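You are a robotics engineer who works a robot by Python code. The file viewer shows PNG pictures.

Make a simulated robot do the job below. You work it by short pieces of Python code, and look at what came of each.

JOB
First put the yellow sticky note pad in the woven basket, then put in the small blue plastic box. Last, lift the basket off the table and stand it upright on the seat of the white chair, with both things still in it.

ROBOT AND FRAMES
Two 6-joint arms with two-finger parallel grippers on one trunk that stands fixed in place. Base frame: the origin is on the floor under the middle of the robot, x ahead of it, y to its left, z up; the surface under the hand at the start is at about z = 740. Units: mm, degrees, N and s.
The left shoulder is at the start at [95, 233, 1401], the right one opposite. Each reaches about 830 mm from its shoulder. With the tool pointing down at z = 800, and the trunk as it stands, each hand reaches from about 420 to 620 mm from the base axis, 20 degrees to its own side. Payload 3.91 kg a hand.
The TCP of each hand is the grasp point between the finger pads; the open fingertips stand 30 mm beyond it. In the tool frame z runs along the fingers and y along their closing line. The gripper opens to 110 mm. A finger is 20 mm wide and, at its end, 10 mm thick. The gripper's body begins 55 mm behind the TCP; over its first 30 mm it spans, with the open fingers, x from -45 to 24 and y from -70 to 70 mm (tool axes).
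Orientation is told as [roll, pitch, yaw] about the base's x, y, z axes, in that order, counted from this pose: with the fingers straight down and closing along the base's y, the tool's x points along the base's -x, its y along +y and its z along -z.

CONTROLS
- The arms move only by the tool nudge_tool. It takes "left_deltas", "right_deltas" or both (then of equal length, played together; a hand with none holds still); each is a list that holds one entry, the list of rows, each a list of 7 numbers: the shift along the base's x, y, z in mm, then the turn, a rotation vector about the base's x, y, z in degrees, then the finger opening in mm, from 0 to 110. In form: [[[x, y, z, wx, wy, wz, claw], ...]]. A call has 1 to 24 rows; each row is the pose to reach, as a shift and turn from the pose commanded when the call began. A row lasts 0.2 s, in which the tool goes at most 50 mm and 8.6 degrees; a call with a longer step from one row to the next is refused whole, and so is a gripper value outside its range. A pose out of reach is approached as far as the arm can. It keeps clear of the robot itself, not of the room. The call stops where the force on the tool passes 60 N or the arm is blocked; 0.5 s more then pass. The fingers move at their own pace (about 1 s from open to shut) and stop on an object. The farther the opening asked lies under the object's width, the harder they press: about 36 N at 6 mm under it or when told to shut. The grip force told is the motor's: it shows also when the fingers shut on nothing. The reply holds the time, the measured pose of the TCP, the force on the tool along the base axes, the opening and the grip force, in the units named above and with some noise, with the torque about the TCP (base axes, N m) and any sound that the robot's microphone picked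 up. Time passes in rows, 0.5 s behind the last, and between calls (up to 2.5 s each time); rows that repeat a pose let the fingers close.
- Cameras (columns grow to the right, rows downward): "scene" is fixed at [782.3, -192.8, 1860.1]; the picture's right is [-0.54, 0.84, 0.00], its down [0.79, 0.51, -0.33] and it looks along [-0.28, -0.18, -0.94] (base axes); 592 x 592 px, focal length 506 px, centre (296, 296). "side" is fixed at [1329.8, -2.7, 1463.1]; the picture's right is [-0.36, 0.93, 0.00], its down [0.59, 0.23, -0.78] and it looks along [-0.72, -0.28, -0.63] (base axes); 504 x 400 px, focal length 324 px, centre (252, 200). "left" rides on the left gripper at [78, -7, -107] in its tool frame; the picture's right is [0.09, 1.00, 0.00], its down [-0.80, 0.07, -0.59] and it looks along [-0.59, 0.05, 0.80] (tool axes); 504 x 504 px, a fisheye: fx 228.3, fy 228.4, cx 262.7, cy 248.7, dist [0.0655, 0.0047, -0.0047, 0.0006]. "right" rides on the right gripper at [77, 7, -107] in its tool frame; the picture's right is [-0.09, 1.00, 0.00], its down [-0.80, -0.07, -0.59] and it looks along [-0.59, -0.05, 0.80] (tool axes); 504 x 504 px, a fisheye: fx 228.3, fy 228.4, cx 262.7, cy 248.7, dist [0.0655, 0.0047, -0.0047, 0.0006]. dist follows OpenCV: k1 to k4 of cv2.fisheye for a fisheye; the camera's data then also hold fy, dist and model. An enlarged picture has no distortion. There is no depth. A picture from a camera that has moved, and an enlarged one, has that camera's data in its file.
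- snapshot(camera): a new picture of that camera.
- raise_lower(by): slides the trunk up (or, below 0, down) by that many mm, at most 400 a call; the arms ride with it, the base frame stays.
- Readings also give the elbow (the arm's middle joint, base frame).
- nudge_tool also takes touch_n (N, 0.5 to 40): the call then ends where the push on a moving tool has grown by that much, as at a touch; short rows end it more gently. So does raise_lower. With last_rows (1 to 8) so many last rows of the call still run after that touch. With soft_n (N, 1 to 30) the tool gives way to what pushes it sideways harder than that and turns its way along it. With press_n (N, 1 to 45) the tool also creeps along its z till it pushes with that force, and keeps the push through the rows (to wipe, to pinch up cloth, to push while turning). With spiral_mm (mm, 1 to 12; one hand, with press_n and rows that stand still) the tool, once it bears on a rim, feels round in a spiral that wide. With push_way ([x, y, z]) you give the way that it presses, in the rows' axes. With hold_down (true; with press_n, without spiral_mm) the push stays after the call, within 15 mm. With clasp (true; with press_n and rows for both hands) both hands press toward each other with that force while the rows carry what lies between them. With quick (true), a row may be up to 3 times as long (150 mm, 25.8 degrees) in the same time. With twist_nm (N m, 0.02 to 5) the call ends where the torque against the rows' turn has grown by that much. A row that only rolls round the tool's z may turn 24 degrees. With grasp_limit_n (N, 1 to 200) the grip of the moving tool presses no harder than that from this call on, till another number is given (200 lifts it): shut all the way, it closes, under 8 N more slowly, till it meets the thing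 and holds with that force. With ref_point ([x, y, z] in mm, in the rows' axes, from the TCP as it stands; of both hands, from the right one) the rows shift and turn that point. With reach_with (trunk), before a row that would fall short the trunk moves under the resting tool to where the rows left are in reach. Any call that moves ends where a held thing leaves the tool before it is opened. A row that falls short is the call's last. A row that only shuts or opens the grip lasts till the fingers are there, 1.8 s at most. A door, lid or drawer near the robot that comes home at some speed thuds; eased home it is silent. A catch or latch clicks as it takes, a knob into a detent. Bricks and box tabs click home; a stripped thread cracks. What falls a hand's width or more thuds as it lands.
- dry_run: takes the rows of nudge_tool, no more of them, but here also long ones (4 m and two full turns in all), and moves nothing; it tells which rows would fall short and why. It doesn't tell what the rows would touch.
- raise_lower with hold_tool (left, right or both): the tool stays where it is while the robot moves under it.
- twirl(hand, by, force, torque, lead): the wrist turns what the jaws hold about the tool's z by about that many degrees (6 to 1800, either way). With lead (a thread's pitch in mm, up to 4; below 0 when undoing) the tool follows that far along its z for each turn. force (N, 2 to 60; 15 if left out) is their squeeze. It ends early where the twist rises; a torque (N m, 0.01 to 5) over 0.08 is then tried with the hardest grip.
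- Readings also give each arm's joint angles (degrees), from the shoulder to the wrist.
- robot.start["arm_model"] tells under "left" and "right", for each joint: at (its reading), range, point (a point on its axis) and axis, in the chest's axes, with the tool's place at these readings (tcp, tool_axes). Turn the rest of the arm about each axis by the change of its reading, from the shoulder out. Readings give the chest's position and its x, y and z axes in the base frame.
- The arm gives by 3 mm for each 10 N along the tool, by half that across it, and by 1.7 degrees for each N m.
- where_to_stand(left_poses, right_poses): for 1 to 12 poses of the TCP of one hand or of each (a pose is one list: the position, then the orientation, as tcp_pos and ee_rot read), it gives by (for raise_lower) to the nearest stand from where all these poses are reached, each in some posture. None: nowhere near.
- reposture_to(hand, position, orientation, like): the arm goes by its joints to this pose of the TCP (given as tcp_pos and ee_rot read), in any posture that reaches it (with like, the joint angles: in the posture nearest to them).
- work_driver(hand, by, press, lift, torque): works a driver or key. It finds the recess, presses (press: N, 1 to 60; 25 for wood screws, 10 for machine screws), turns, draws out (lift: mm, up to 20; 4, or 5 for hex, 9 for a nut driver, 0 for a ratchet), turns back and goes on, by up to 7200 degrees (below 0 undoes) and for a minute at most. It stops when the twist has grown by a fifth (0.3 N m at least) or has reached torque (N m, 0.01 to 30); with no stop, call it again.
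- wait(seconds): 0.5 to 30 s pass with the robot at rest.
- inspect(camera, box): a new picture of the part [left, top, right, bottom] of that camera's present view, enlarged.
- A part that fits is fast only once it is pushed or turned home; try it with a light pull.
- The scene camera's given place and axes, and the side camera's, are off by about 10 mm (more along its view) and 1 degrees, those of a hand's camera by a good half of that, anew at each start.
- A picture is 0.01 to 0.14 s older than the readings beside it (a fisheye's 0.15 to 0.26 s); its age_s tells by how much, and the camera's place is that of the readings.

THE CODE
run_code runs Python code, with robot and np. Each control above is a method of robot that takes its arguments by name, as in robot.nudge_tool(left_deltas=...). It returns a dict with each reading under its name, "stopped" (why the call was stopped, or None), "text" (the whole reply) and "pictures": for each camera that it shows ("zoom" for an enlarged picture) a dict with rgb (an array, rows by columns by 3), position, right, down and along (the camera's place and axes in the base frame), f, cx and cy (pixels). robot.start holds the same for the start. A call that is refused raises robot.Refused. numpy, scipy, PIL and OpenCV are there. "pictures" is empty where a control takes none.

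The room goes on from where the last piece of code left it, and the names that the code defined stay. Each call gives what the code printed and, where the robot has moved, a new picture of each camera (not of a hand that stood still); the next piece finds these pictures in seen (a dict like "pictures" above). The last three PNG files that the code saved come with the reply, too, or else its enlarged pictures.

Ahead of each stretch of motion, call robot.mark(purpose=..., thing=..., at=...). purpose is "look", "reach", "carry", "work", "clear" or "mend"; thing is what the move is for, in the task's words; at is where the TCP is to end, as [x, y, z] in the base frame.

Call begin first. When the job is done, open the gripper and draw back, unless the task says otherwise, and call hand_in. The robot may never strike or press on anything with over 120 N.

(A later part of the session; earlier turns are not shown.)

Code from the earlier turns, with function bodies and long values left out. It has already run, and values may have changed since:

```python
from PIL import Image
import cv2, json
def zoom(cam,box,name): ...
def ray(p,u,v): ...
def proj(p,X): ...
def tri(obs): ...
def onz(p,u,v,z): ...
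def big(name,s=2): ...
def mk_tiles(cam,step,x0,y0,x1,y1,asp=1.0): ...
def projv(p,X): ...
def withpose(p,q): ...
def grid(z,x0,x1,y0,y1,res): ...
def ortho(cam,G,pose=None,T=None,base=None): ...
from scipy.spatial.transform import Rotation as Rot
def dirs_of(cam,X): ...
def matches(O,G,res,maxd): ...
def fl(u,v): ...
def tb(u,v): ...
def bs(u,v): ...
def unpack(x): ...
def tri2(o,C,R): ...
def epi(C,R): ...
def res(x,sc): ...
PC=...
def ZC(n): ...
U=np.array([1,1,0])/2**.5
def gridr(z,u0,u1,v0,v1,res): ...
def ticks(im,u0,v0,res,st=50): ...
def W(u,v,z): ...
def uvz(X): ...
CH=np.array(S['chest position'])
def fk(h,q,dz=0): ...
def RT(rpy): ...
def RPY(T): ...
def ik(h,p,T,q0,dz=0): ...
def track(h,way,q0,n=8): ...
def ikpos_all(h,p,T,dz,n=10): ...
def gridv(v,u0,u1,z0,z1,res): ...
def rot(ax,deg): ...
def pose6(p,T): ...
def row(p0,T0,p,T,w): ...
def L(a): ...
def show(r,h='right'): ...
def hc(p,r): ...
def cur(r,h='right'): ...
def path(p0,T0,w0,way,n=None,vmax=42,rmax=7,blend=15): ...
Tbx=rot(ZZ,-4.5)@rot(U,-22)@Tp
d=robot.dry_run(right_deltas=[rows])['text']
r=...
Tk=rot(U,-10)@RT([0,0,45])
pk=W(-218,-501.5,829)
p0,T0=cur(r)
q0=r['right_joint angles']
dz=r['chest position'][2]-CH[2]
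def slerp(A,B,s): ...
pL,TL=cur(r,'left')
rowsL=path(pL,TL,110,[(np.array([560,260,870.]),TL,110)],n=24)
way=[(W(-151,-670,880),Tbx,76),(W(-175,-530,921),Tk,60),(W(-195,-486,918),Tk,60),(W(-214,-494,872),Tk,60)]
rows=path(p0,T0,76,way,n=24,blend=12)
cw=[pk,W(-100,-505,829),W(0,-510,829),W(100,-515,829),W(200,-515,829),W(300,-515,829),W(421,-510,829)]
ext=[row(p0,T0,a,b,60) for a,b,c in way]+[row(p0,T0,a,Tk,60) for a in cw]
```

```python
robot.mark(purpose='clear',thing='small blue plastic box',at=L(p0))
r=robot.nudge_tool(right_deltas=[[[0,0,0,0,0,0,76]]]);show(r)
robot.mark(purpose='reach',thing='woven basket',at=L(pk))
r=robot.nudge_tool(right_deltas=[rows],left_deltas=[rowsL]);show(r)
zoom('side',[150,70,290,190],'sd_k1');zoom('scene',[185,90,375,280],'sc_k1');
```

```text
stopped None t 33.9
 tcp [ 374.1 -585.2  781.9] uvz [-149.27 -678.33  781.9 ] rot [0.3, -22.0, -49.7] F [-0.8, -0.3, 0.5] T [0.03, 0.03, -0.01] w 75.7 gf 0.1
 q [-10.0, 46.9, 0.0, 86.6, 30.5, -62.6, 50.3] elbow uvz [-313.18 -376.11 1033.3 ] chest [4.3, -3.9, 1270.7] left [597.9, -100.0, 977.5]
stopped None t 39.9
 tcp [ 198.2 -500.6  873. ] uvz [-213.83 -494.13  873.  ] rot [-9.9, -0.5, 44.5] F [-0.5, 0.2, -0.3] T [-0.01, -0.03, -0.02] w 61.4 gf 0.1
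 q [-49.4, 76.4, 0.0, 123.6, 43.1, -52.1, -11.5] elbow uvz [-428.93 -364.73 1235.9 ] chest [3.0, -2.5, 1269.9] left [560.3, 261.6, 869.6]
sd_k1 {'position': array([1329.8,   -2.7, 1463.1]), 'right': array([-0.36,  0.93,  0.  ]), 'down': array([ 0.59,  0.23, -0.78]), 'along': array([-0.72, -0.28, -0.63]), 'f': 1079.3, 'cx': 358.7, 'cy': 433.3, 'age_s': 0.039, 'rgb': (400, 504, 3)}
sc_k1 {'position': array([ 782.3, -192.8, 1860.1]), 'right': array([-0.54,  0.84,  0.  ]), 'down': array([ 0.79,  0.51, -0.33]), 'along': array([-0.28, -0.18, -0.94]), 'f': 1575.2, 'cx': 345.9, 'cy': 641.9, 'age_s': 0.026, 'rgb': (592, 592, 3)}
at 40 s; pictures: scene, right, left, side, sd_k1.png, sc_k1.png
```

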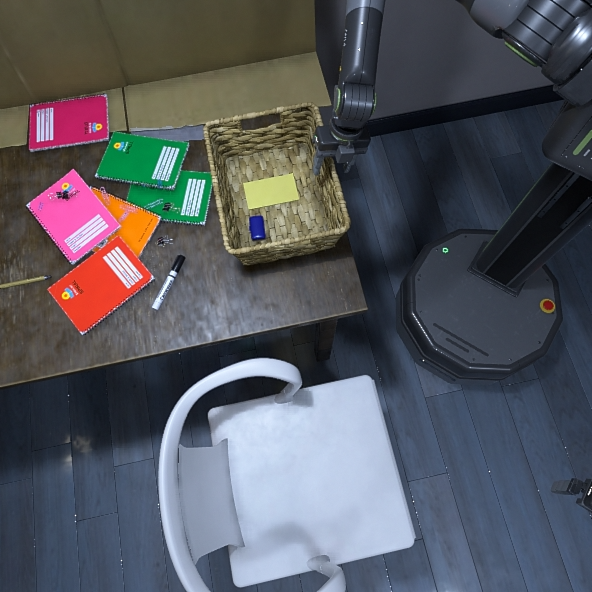

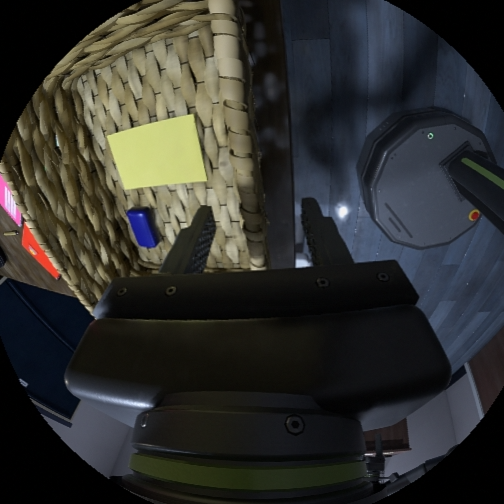

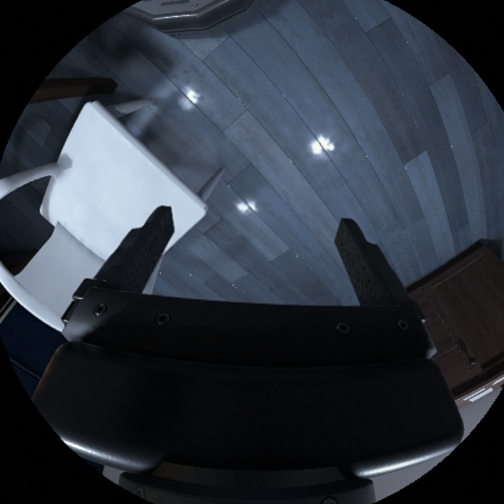

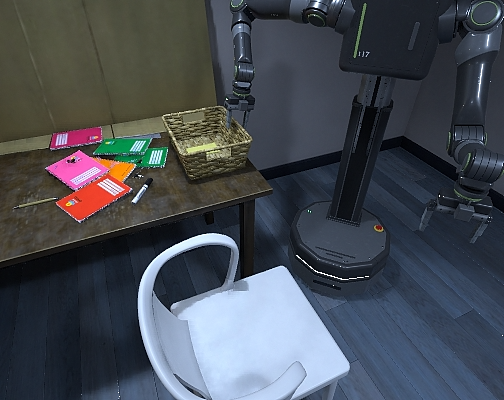

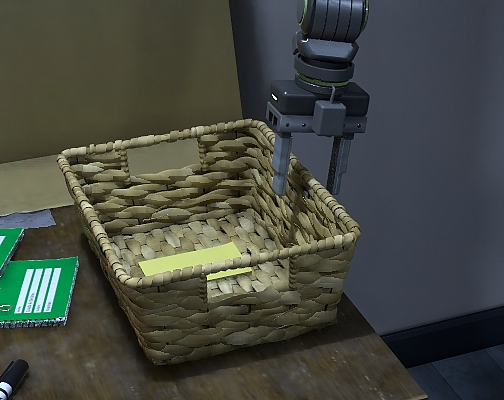

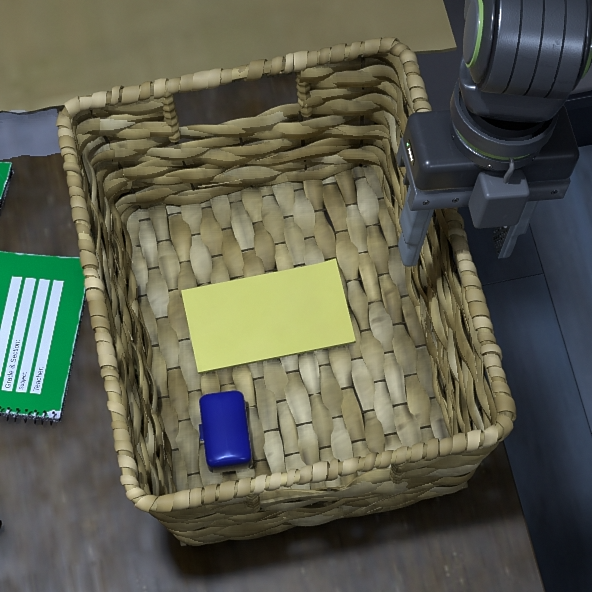

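```python
p0,T0=cur(r)
pk=W(-219,-502,828)
rows=path(p0,T0,60,[(pk,Tk,40)],n=4)
r=robot.nudge_tool(right_deltas=[rows+[rows[-1][:6]+[0]]],grasp_limit_n=200);show(r)
```

```text
stopped None t 42.6
 tcp [ 200.7 -509.4  827.5] uvz [-218.28 -502.12  827.5 ] rot [-10.7, 0.1, 45.2] F [-1.1, 0.4, 0.3] T [-0.23, -0.29, -0.13] w 12.0 gf 36.2
 q [-42.3, 62.0, 0.0, 116.2, 40.4, -58.0, -25.5] elbow uvz [-430.77 -320.74 1160.1 ] chest [2.8, -2.3, 1269.9] left [560.3, 261.6, 869.7]
at 43 s; pictures: scene, right, side
```

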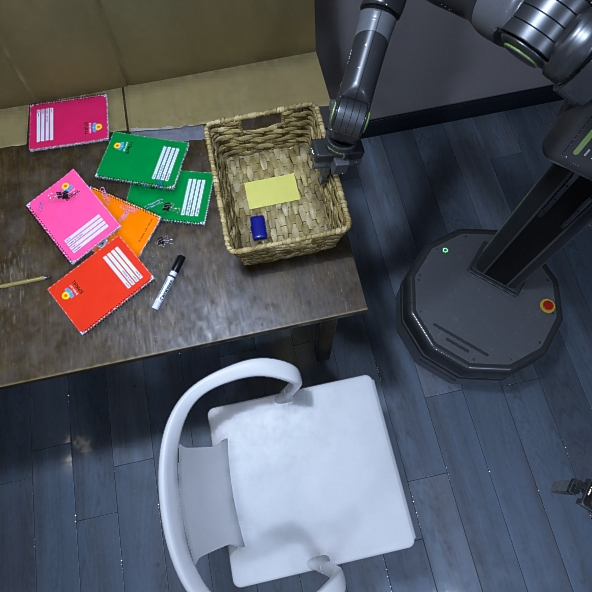

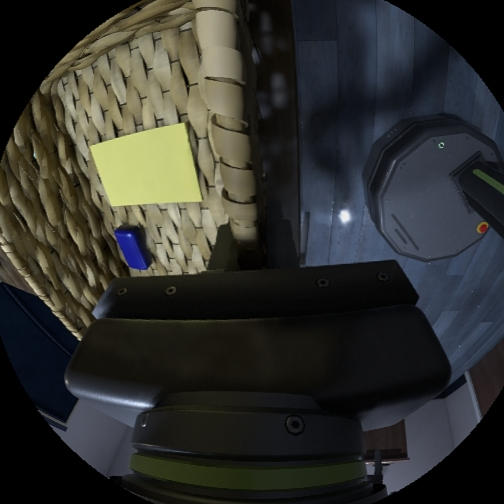

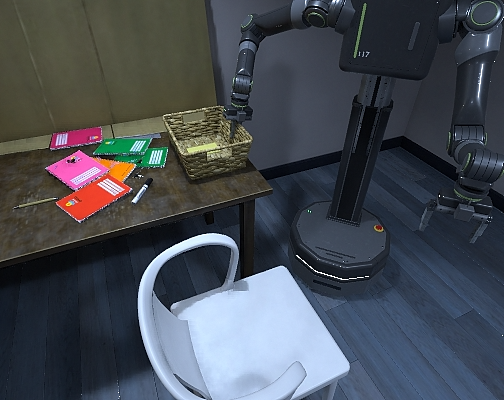

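```python
robot.mark(purpose='carry',thing='woven basket',at=L(W(422,-510,498)))
r=robot.raise_lower(by=55);show(r)
zoom('side',[145,65,285,185],'sd_k2');zoom('scene',[180,70,375,265],'sc_k2');
```

```text
stopped None t 43.9
 tcp [ 200.3 -510.4  882.3] uvz [-219.27 -502.54  882.3 ] rot [-9.6, 0.3, 45.3] F [-0.1, 0.4, -4.5] T [0.34, 0.37, 0.0] w 12.0 gf 35.9
 q [-42.2, 62.6, 0.0, 115.9, 42.0, -58.2, -26.1] elbow uvz [-430.35 -325.13 1213.9 ] chest [4.0, -3.0, 1325.4] left [558.6, 261.0, 925.2]
sd_k2 {'position': array([1329.8,   -2.7, 1463.1]), 'right': array([-0.36,  0.93,  0.  ]), 'down': array([ 0.59,  0.23, -0.78]), 'along': array([-0.72, -0.28, -0.63]), 'f': 1079.3, 'cx': 375.3, 'cy': 450.0, 'age_s': 0.021, 'rgb': (400, 504, 3)}
sc_k2 {'position': array([ 782.3, -192.8, 1860.1]), 'right': array([-0.54,  0.84,  0.  ]), 'down': array([ 0.79,  0.51, -0.33]), 'along': array([-0.28, -0.18, -0.94]), 'f': 1534.8, 'cx': 352.2, 'cy': 686.1, 'age_s': 0.042, 'rgb': (592, 592, 3)}
at 44 s; pictures: scene, right, left, side, sd_k2.png, sc_k2.png
```

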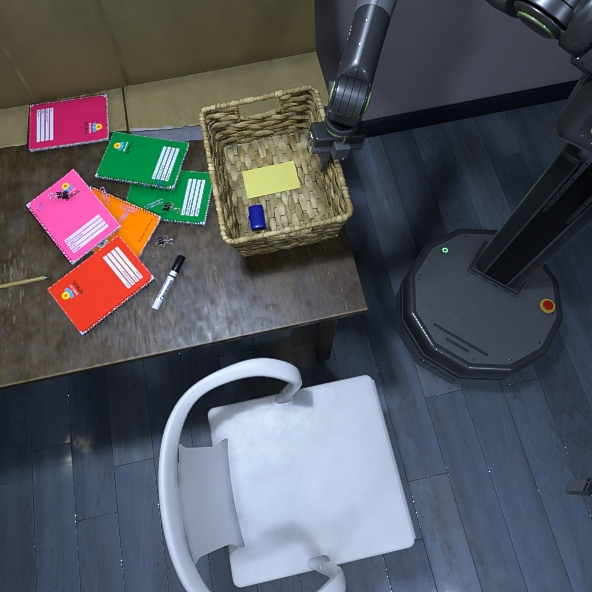

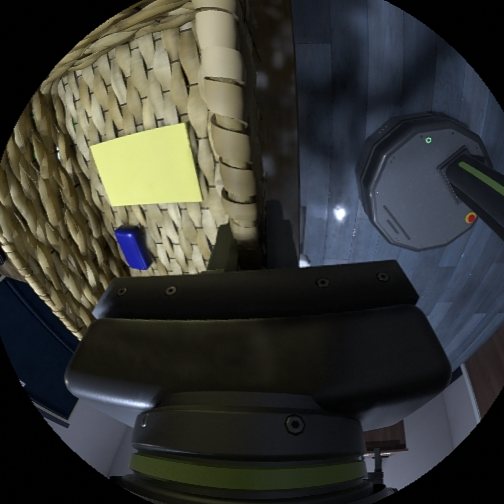

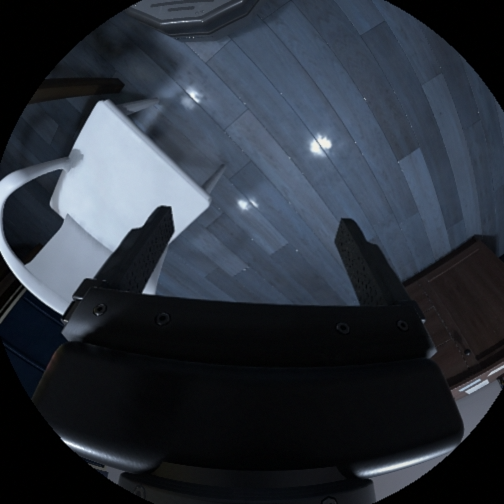

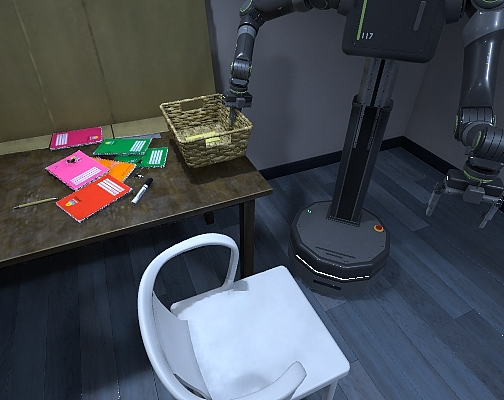

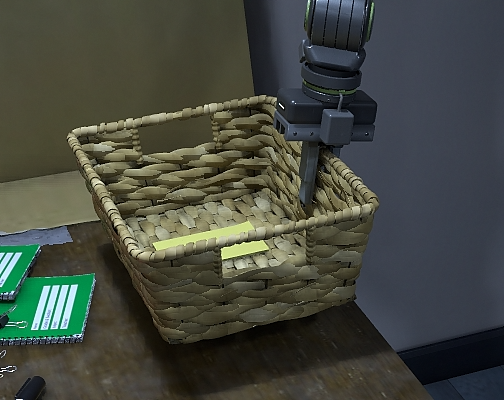

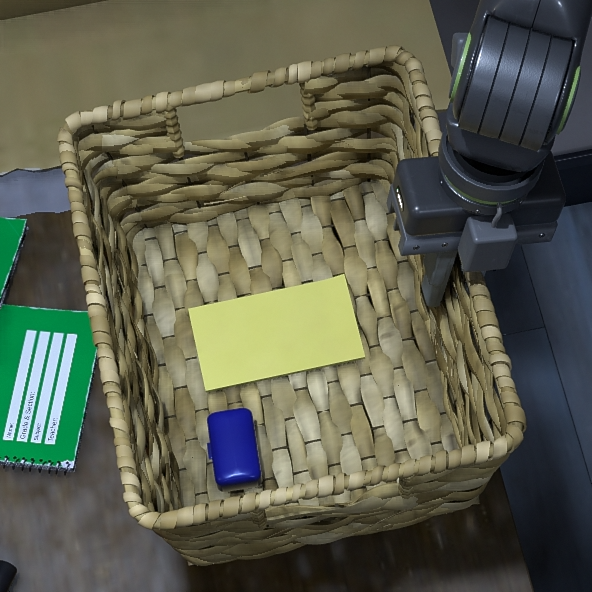

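```python
p0,T0=cur(r)
Te=RT([-10.4,0.1,45.1])
way=[(W(100,-513,884),Te,0),(W(422,-510,886),Te,0)]
rows=path(p0,T0,0,way,n=24,blend=30)
d=robot.dry_run(right_deltas=[rows])['text'];print(d)
if d.startswith('every row'):
    r=robot.nudge_tool(right_deltas=[rows]);show(r)
def look(name,cam,box,G):
    p=robot.inspect(camera=cam,box=box)['pictures']['zoom'];p=withpose(p,PC[cam]);uv,_=projv(p,G)
    return cv2.remap(p['rgb'],(uv[...,0]-.5).astype('f'),(uv[...,1]-.5).astype('f'),cv2.INTER_LINEAR)
G=gridr(r['right_tcp_pos'][2]+32,180,660,-840,-420,.7)
Image.fromarray(np.hstack([ticks(look('a','scene',[170,330,440,592],G),180,-840,.7),ticks(look('a','side',[150,130,400,330],G),180,-840,.7)])).save('over.png')
```

```text
every row is in reach
stopped None t 49.9
 tcp [658.5 -62.1 885.6] uvz [ 421.72 -509.54  885.6 ] rot [-10.7, 0.0, 45.1] F [0.2, 0.1, -4.6] T [0.4, 0.4, 0.0] w 12.0 gf 35.9
 q [52.7, -10.5, 0.0, 34.0, -11.0, -79.6, -24.2] elbow uvz [ 157.9  -346.84 1126.9 ] chest [7.0, 0.7, 1325.5] left [558.3, 263.0, 924.6]
at 50 s; pictures: scene, right, side, over.png
```

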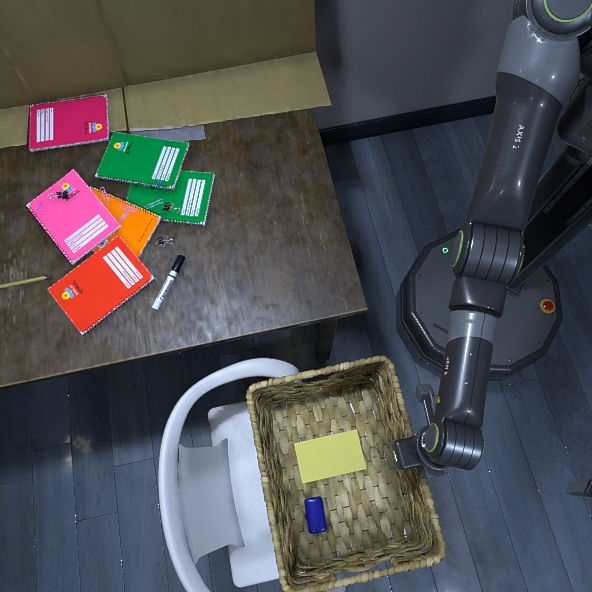

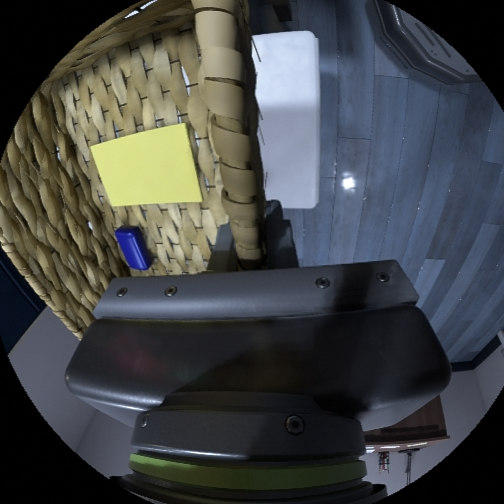

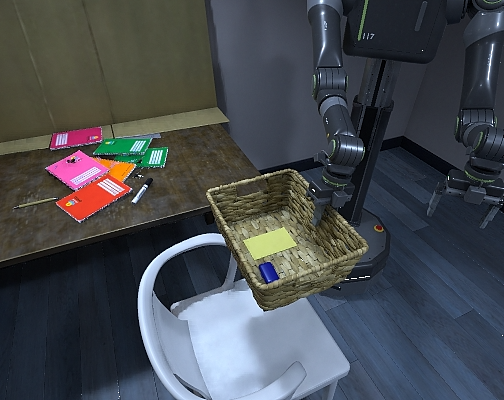

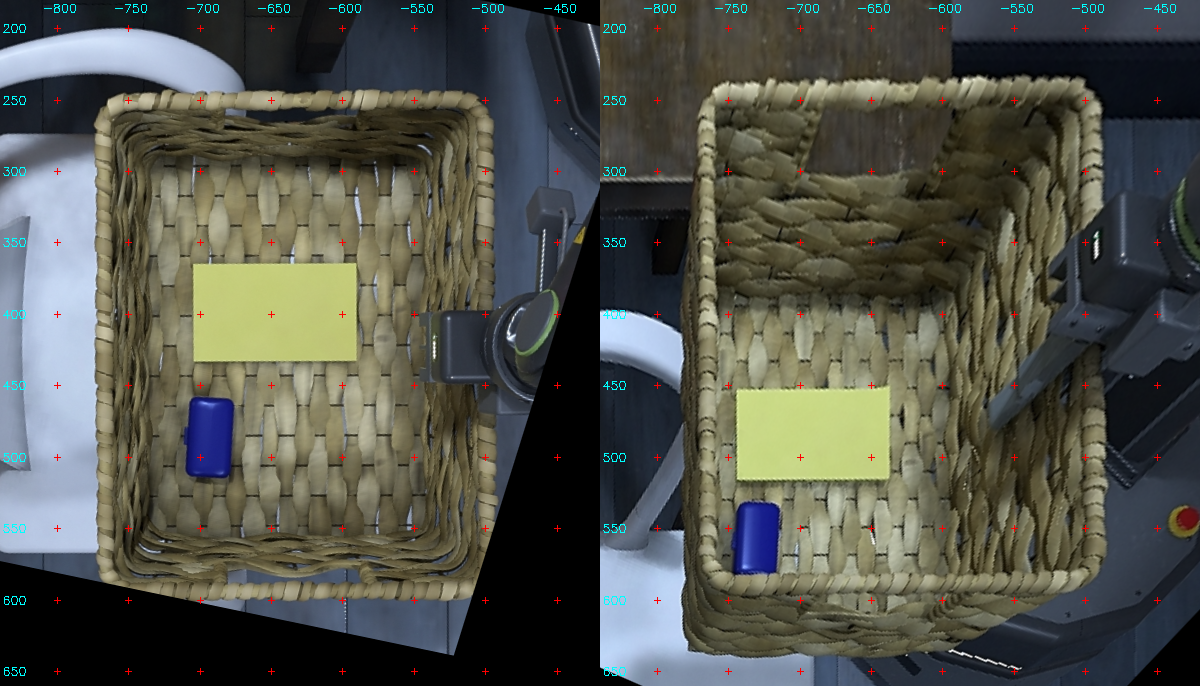

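```python
r=robot.raise_lower(by=-365);show(r)
if not r['stopped'] and r['right_ft_force'][2]<-3:
    r=robot.raise_lower(by=-35,touch_n=3.5);show(r)
zoom('side',[150,210,380,394],'sd_k3');
```

```text
stopped None t 55.6
 tcp [657.6 -62.  521.7] uvz [ 421.15 -508.83  521.7 ] rot [-10.7, 0.0, 45.1] F [0.5, -0.1, -4.6] T [0.44, 0.41, -0.03] w 12.0 gf 35.2
 q [53.2, -10.4, 0.0, 32.5, -10.8, -78.7, -24.0] elbow uvz [ 161.72 -353.48  764.8 ] chest [5.8, 0.7, 965.0] left [558.2, 262.9, 560.1]
stopped the force on the tool changed by as much as was asked; the commanded pose is now the measured one t 57.9
 tcp [657.2 -61.7 498.4] uvz [ 421.08 -508.34  498.4 ] rot [-10.8, 0.1, 45.1] F [-0.1, 0.1, -4.1] T [0.3, 0.41, 0.0] w 12.0 gf 35.8
 q [53.3, -10.4, 0.0, 32.3, -10.9, -78.6, -23.9] elbow uvz [ 161.43 -353.06  743.1 ] chest [4.6, 1.0, 940.0] left [557.7, 263.6, 534.4]
sd_k3 {'position': array([1329.8,   -2.7, 1463.1]), 'right': array([-0.36,  0.93,  0.  ]), 'down': array([ 0.59,  0.23, -0.78]), 'along': array([-0.72, -0.28, -0.63]), 'f': 703.9, 'cx': 223.7, 'cy': -21.7, 'age_s': 0.025, 'rgb': (400, 504, 3)}
at 58 s; pictures: scene, right, left, side, sd_k3.png
```

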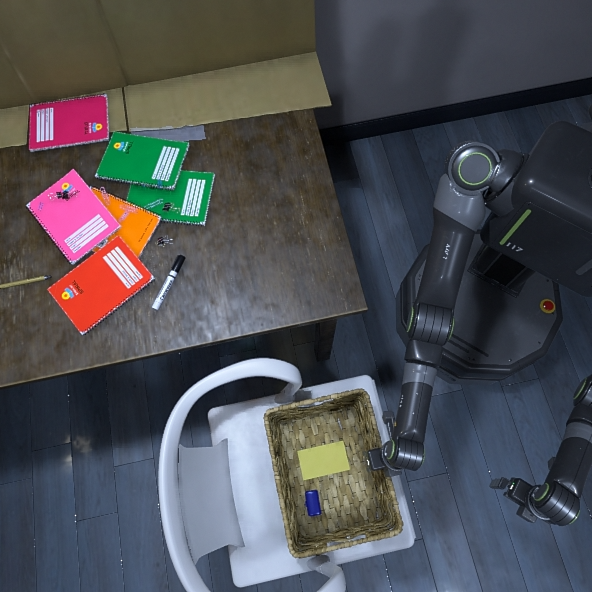

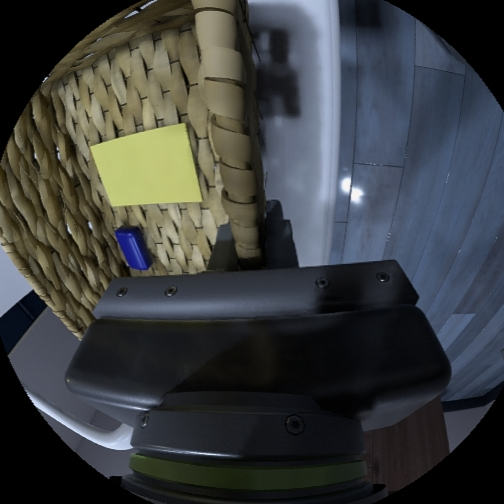

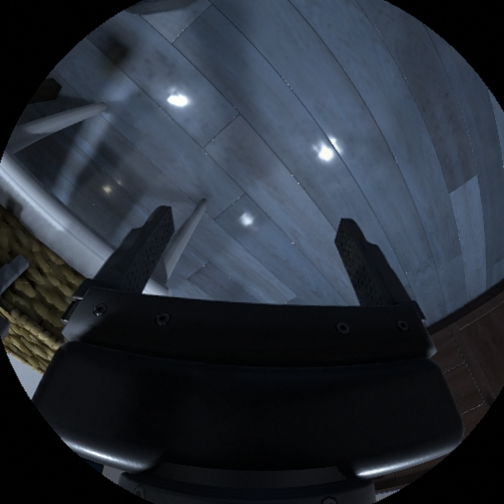

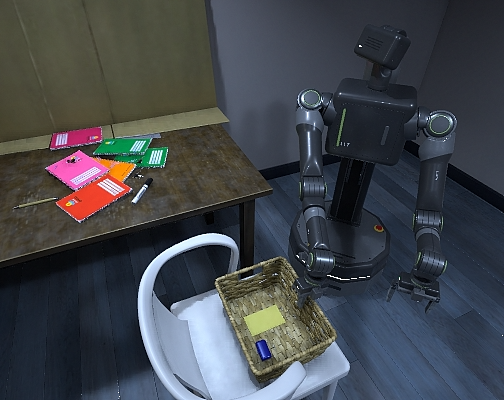

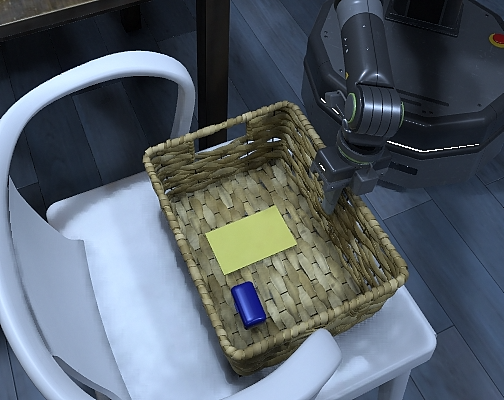

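```python
p0,T0=cur(r)
way=[(p0-T0[:,2]*90,T0,60),(W(405,-450,650),T0,60)]
rows=path(p0,T0,60,way,n=8,blend=15)
d=robot.dry_run(right_deltas=[rows])['text'];print(d)
robot.mark(purpose='clear',thing='woven basket',at=L(W(405,-450,650)))
r=robot.nudge_tool(right_deltas=[[[0,0,-1.5,0,0,0,0],[0,0,-1.5,0,0,0,60]]]);show(r)
if d.startswith('every row') and not r['stopped'] and r['right_grip_width']>50:
    r=robot.nudge_tool(right_deltas=[rows]);show(r)
zoom('side',[150,210,380,394],'sd_k4');zoom('scene',[180,345,440,592],'sc_k4');
G=gridr(530,150,700,-950,-400,.8)
Image.fromarray(np.hstack([ticks(look('a','scene',[170,330,440,592],G),150,-950,.8),ticks(look('a','side',[130,210,370,400],G),150,-950,.8)])).save('end.png')
```

```text
every row is in reach
stopped None t 59.9
 tcp [657.8 -60.  496.3] uvz [ 422.71 -507.56  496.3 ] rot [-10.7, -0.2, 45.1] F [0.0, -0.3, -0.3] T [0.04, -0.01, -0.02] w 59.7 gf 0.1
 q [53.8, -10.4, 0.0, 30.8, -10.7, -77.5, -23.5] elbow uvz [ 160.73 -351.79  745.6 ] chest [4.1, 1.1, 940.0] left [557.5, 263.7, 534.5]
stopped None t 62.0
 tcp [606.3 -31.5 648.4] uvz [ 406.44 -450.99  648.4 ] rot [-10.7, -0.2, 45.1] F [0.5, 0.3, 0.1] T [-0.04, -0.01, 0.03] w 59.7 gf 0.1
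 q [47.9, -17.8, 0.0, 71.2, -19.1, -112.0, -30.0] elbow uvz [ 163.06 -300.1   720.9 ] chest [3.9, 2.1, 940.1] left [557.5, 263.7, 534.5]
sd_k4 {'position': array([1329.8,   -2.7, 1463.1]), 'right': array([-0.36,  0.93,  0.  ]), 'down': array([ 0.59,  0.23, -0.78]), 'along': array([-0.72, -0.28, -0.63]), 'f': 703.9, 'cx': 223.7, 'cy': -21.7, 'age_s': 0.027, 'rgb': (400, 504, 3)}
sc_k4 {'position': array([ 782.3, -192.8, 1860.1]), 'right': array([-0.54,  0.84,  0.  ]), 'down': array([ 0.79,  0.51, -0.33]), 'along': array([-0.28, -0.18, -0.94]), 'f': 1151.1, 'cx': 264.1, 'cy': -82.0, 'age_s': 0.014, 'rgb': (592, 592, 3)}
at 62 s; pictures: scene, right, side, sd_k4.png, sc_k4.png, end.png
```

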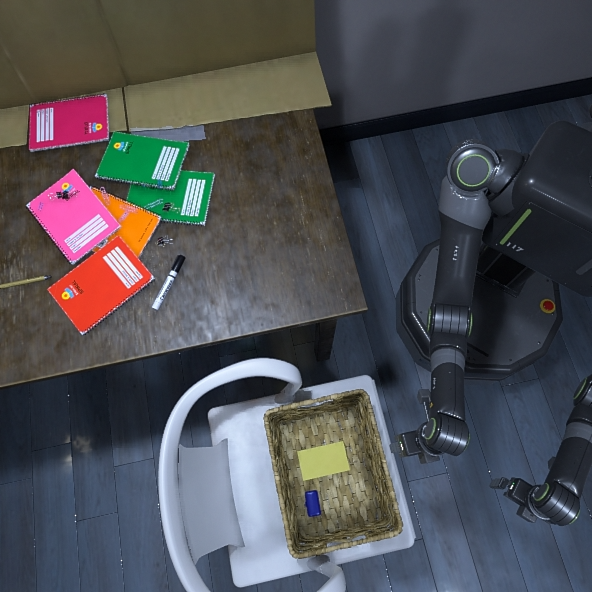

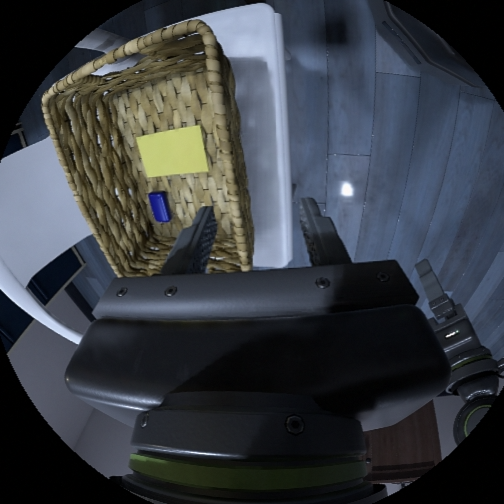

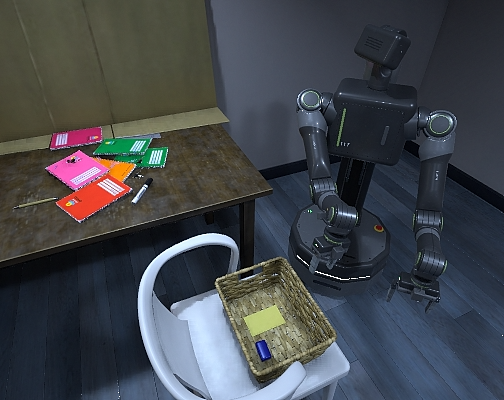

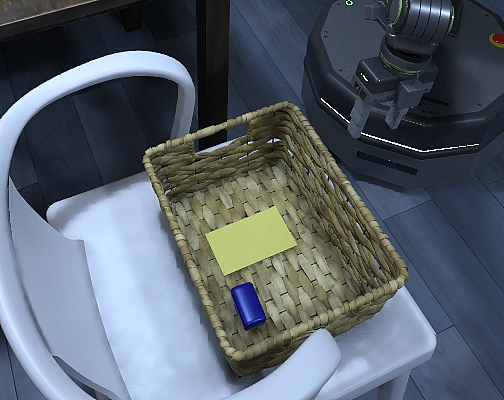

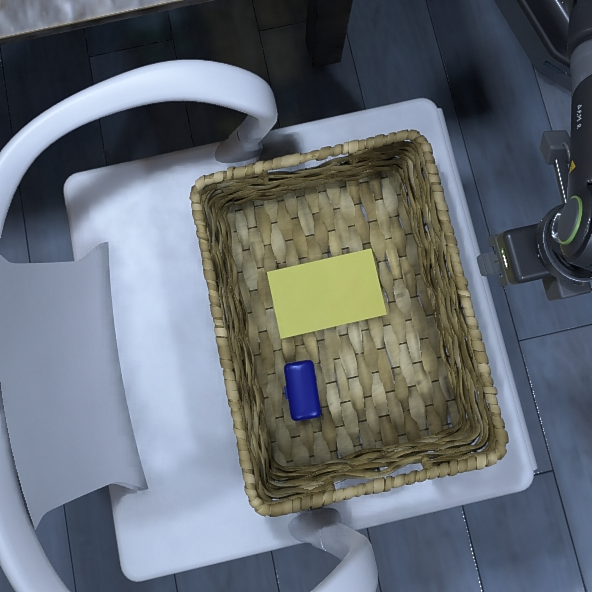

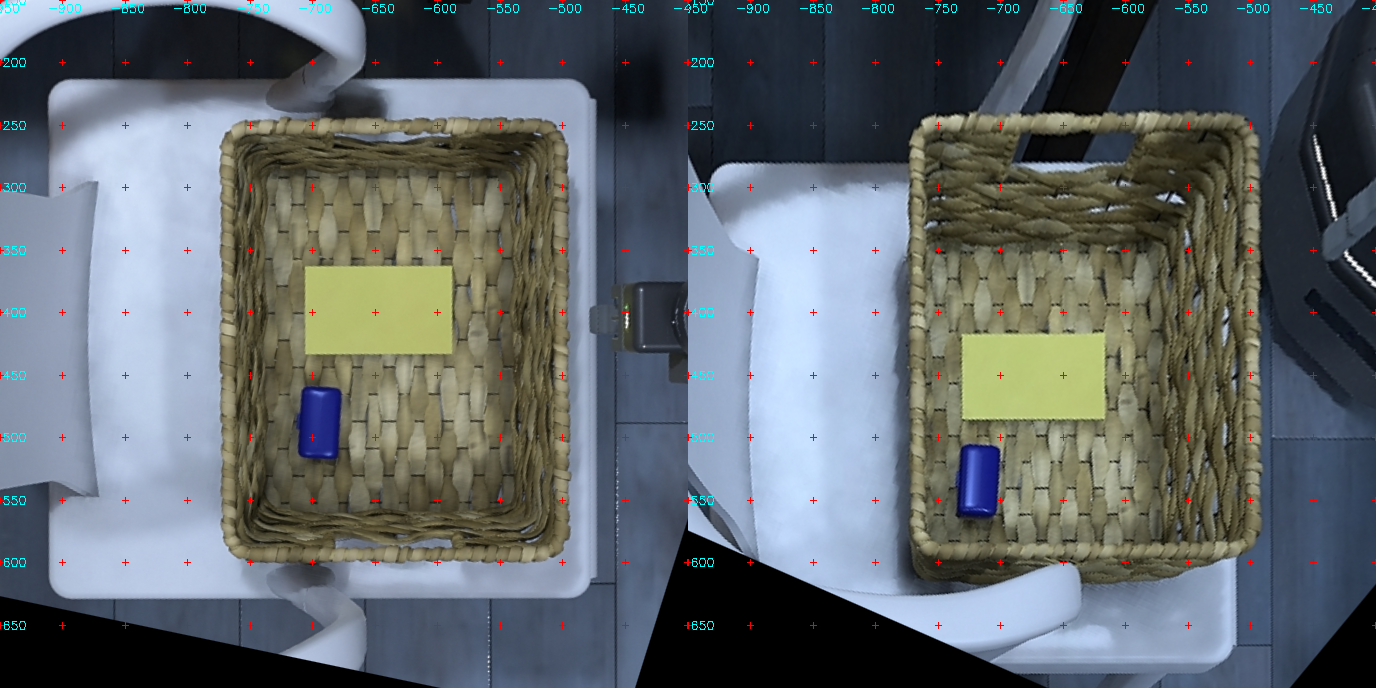

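Request:
hand_in()

```text
Handed in.
```

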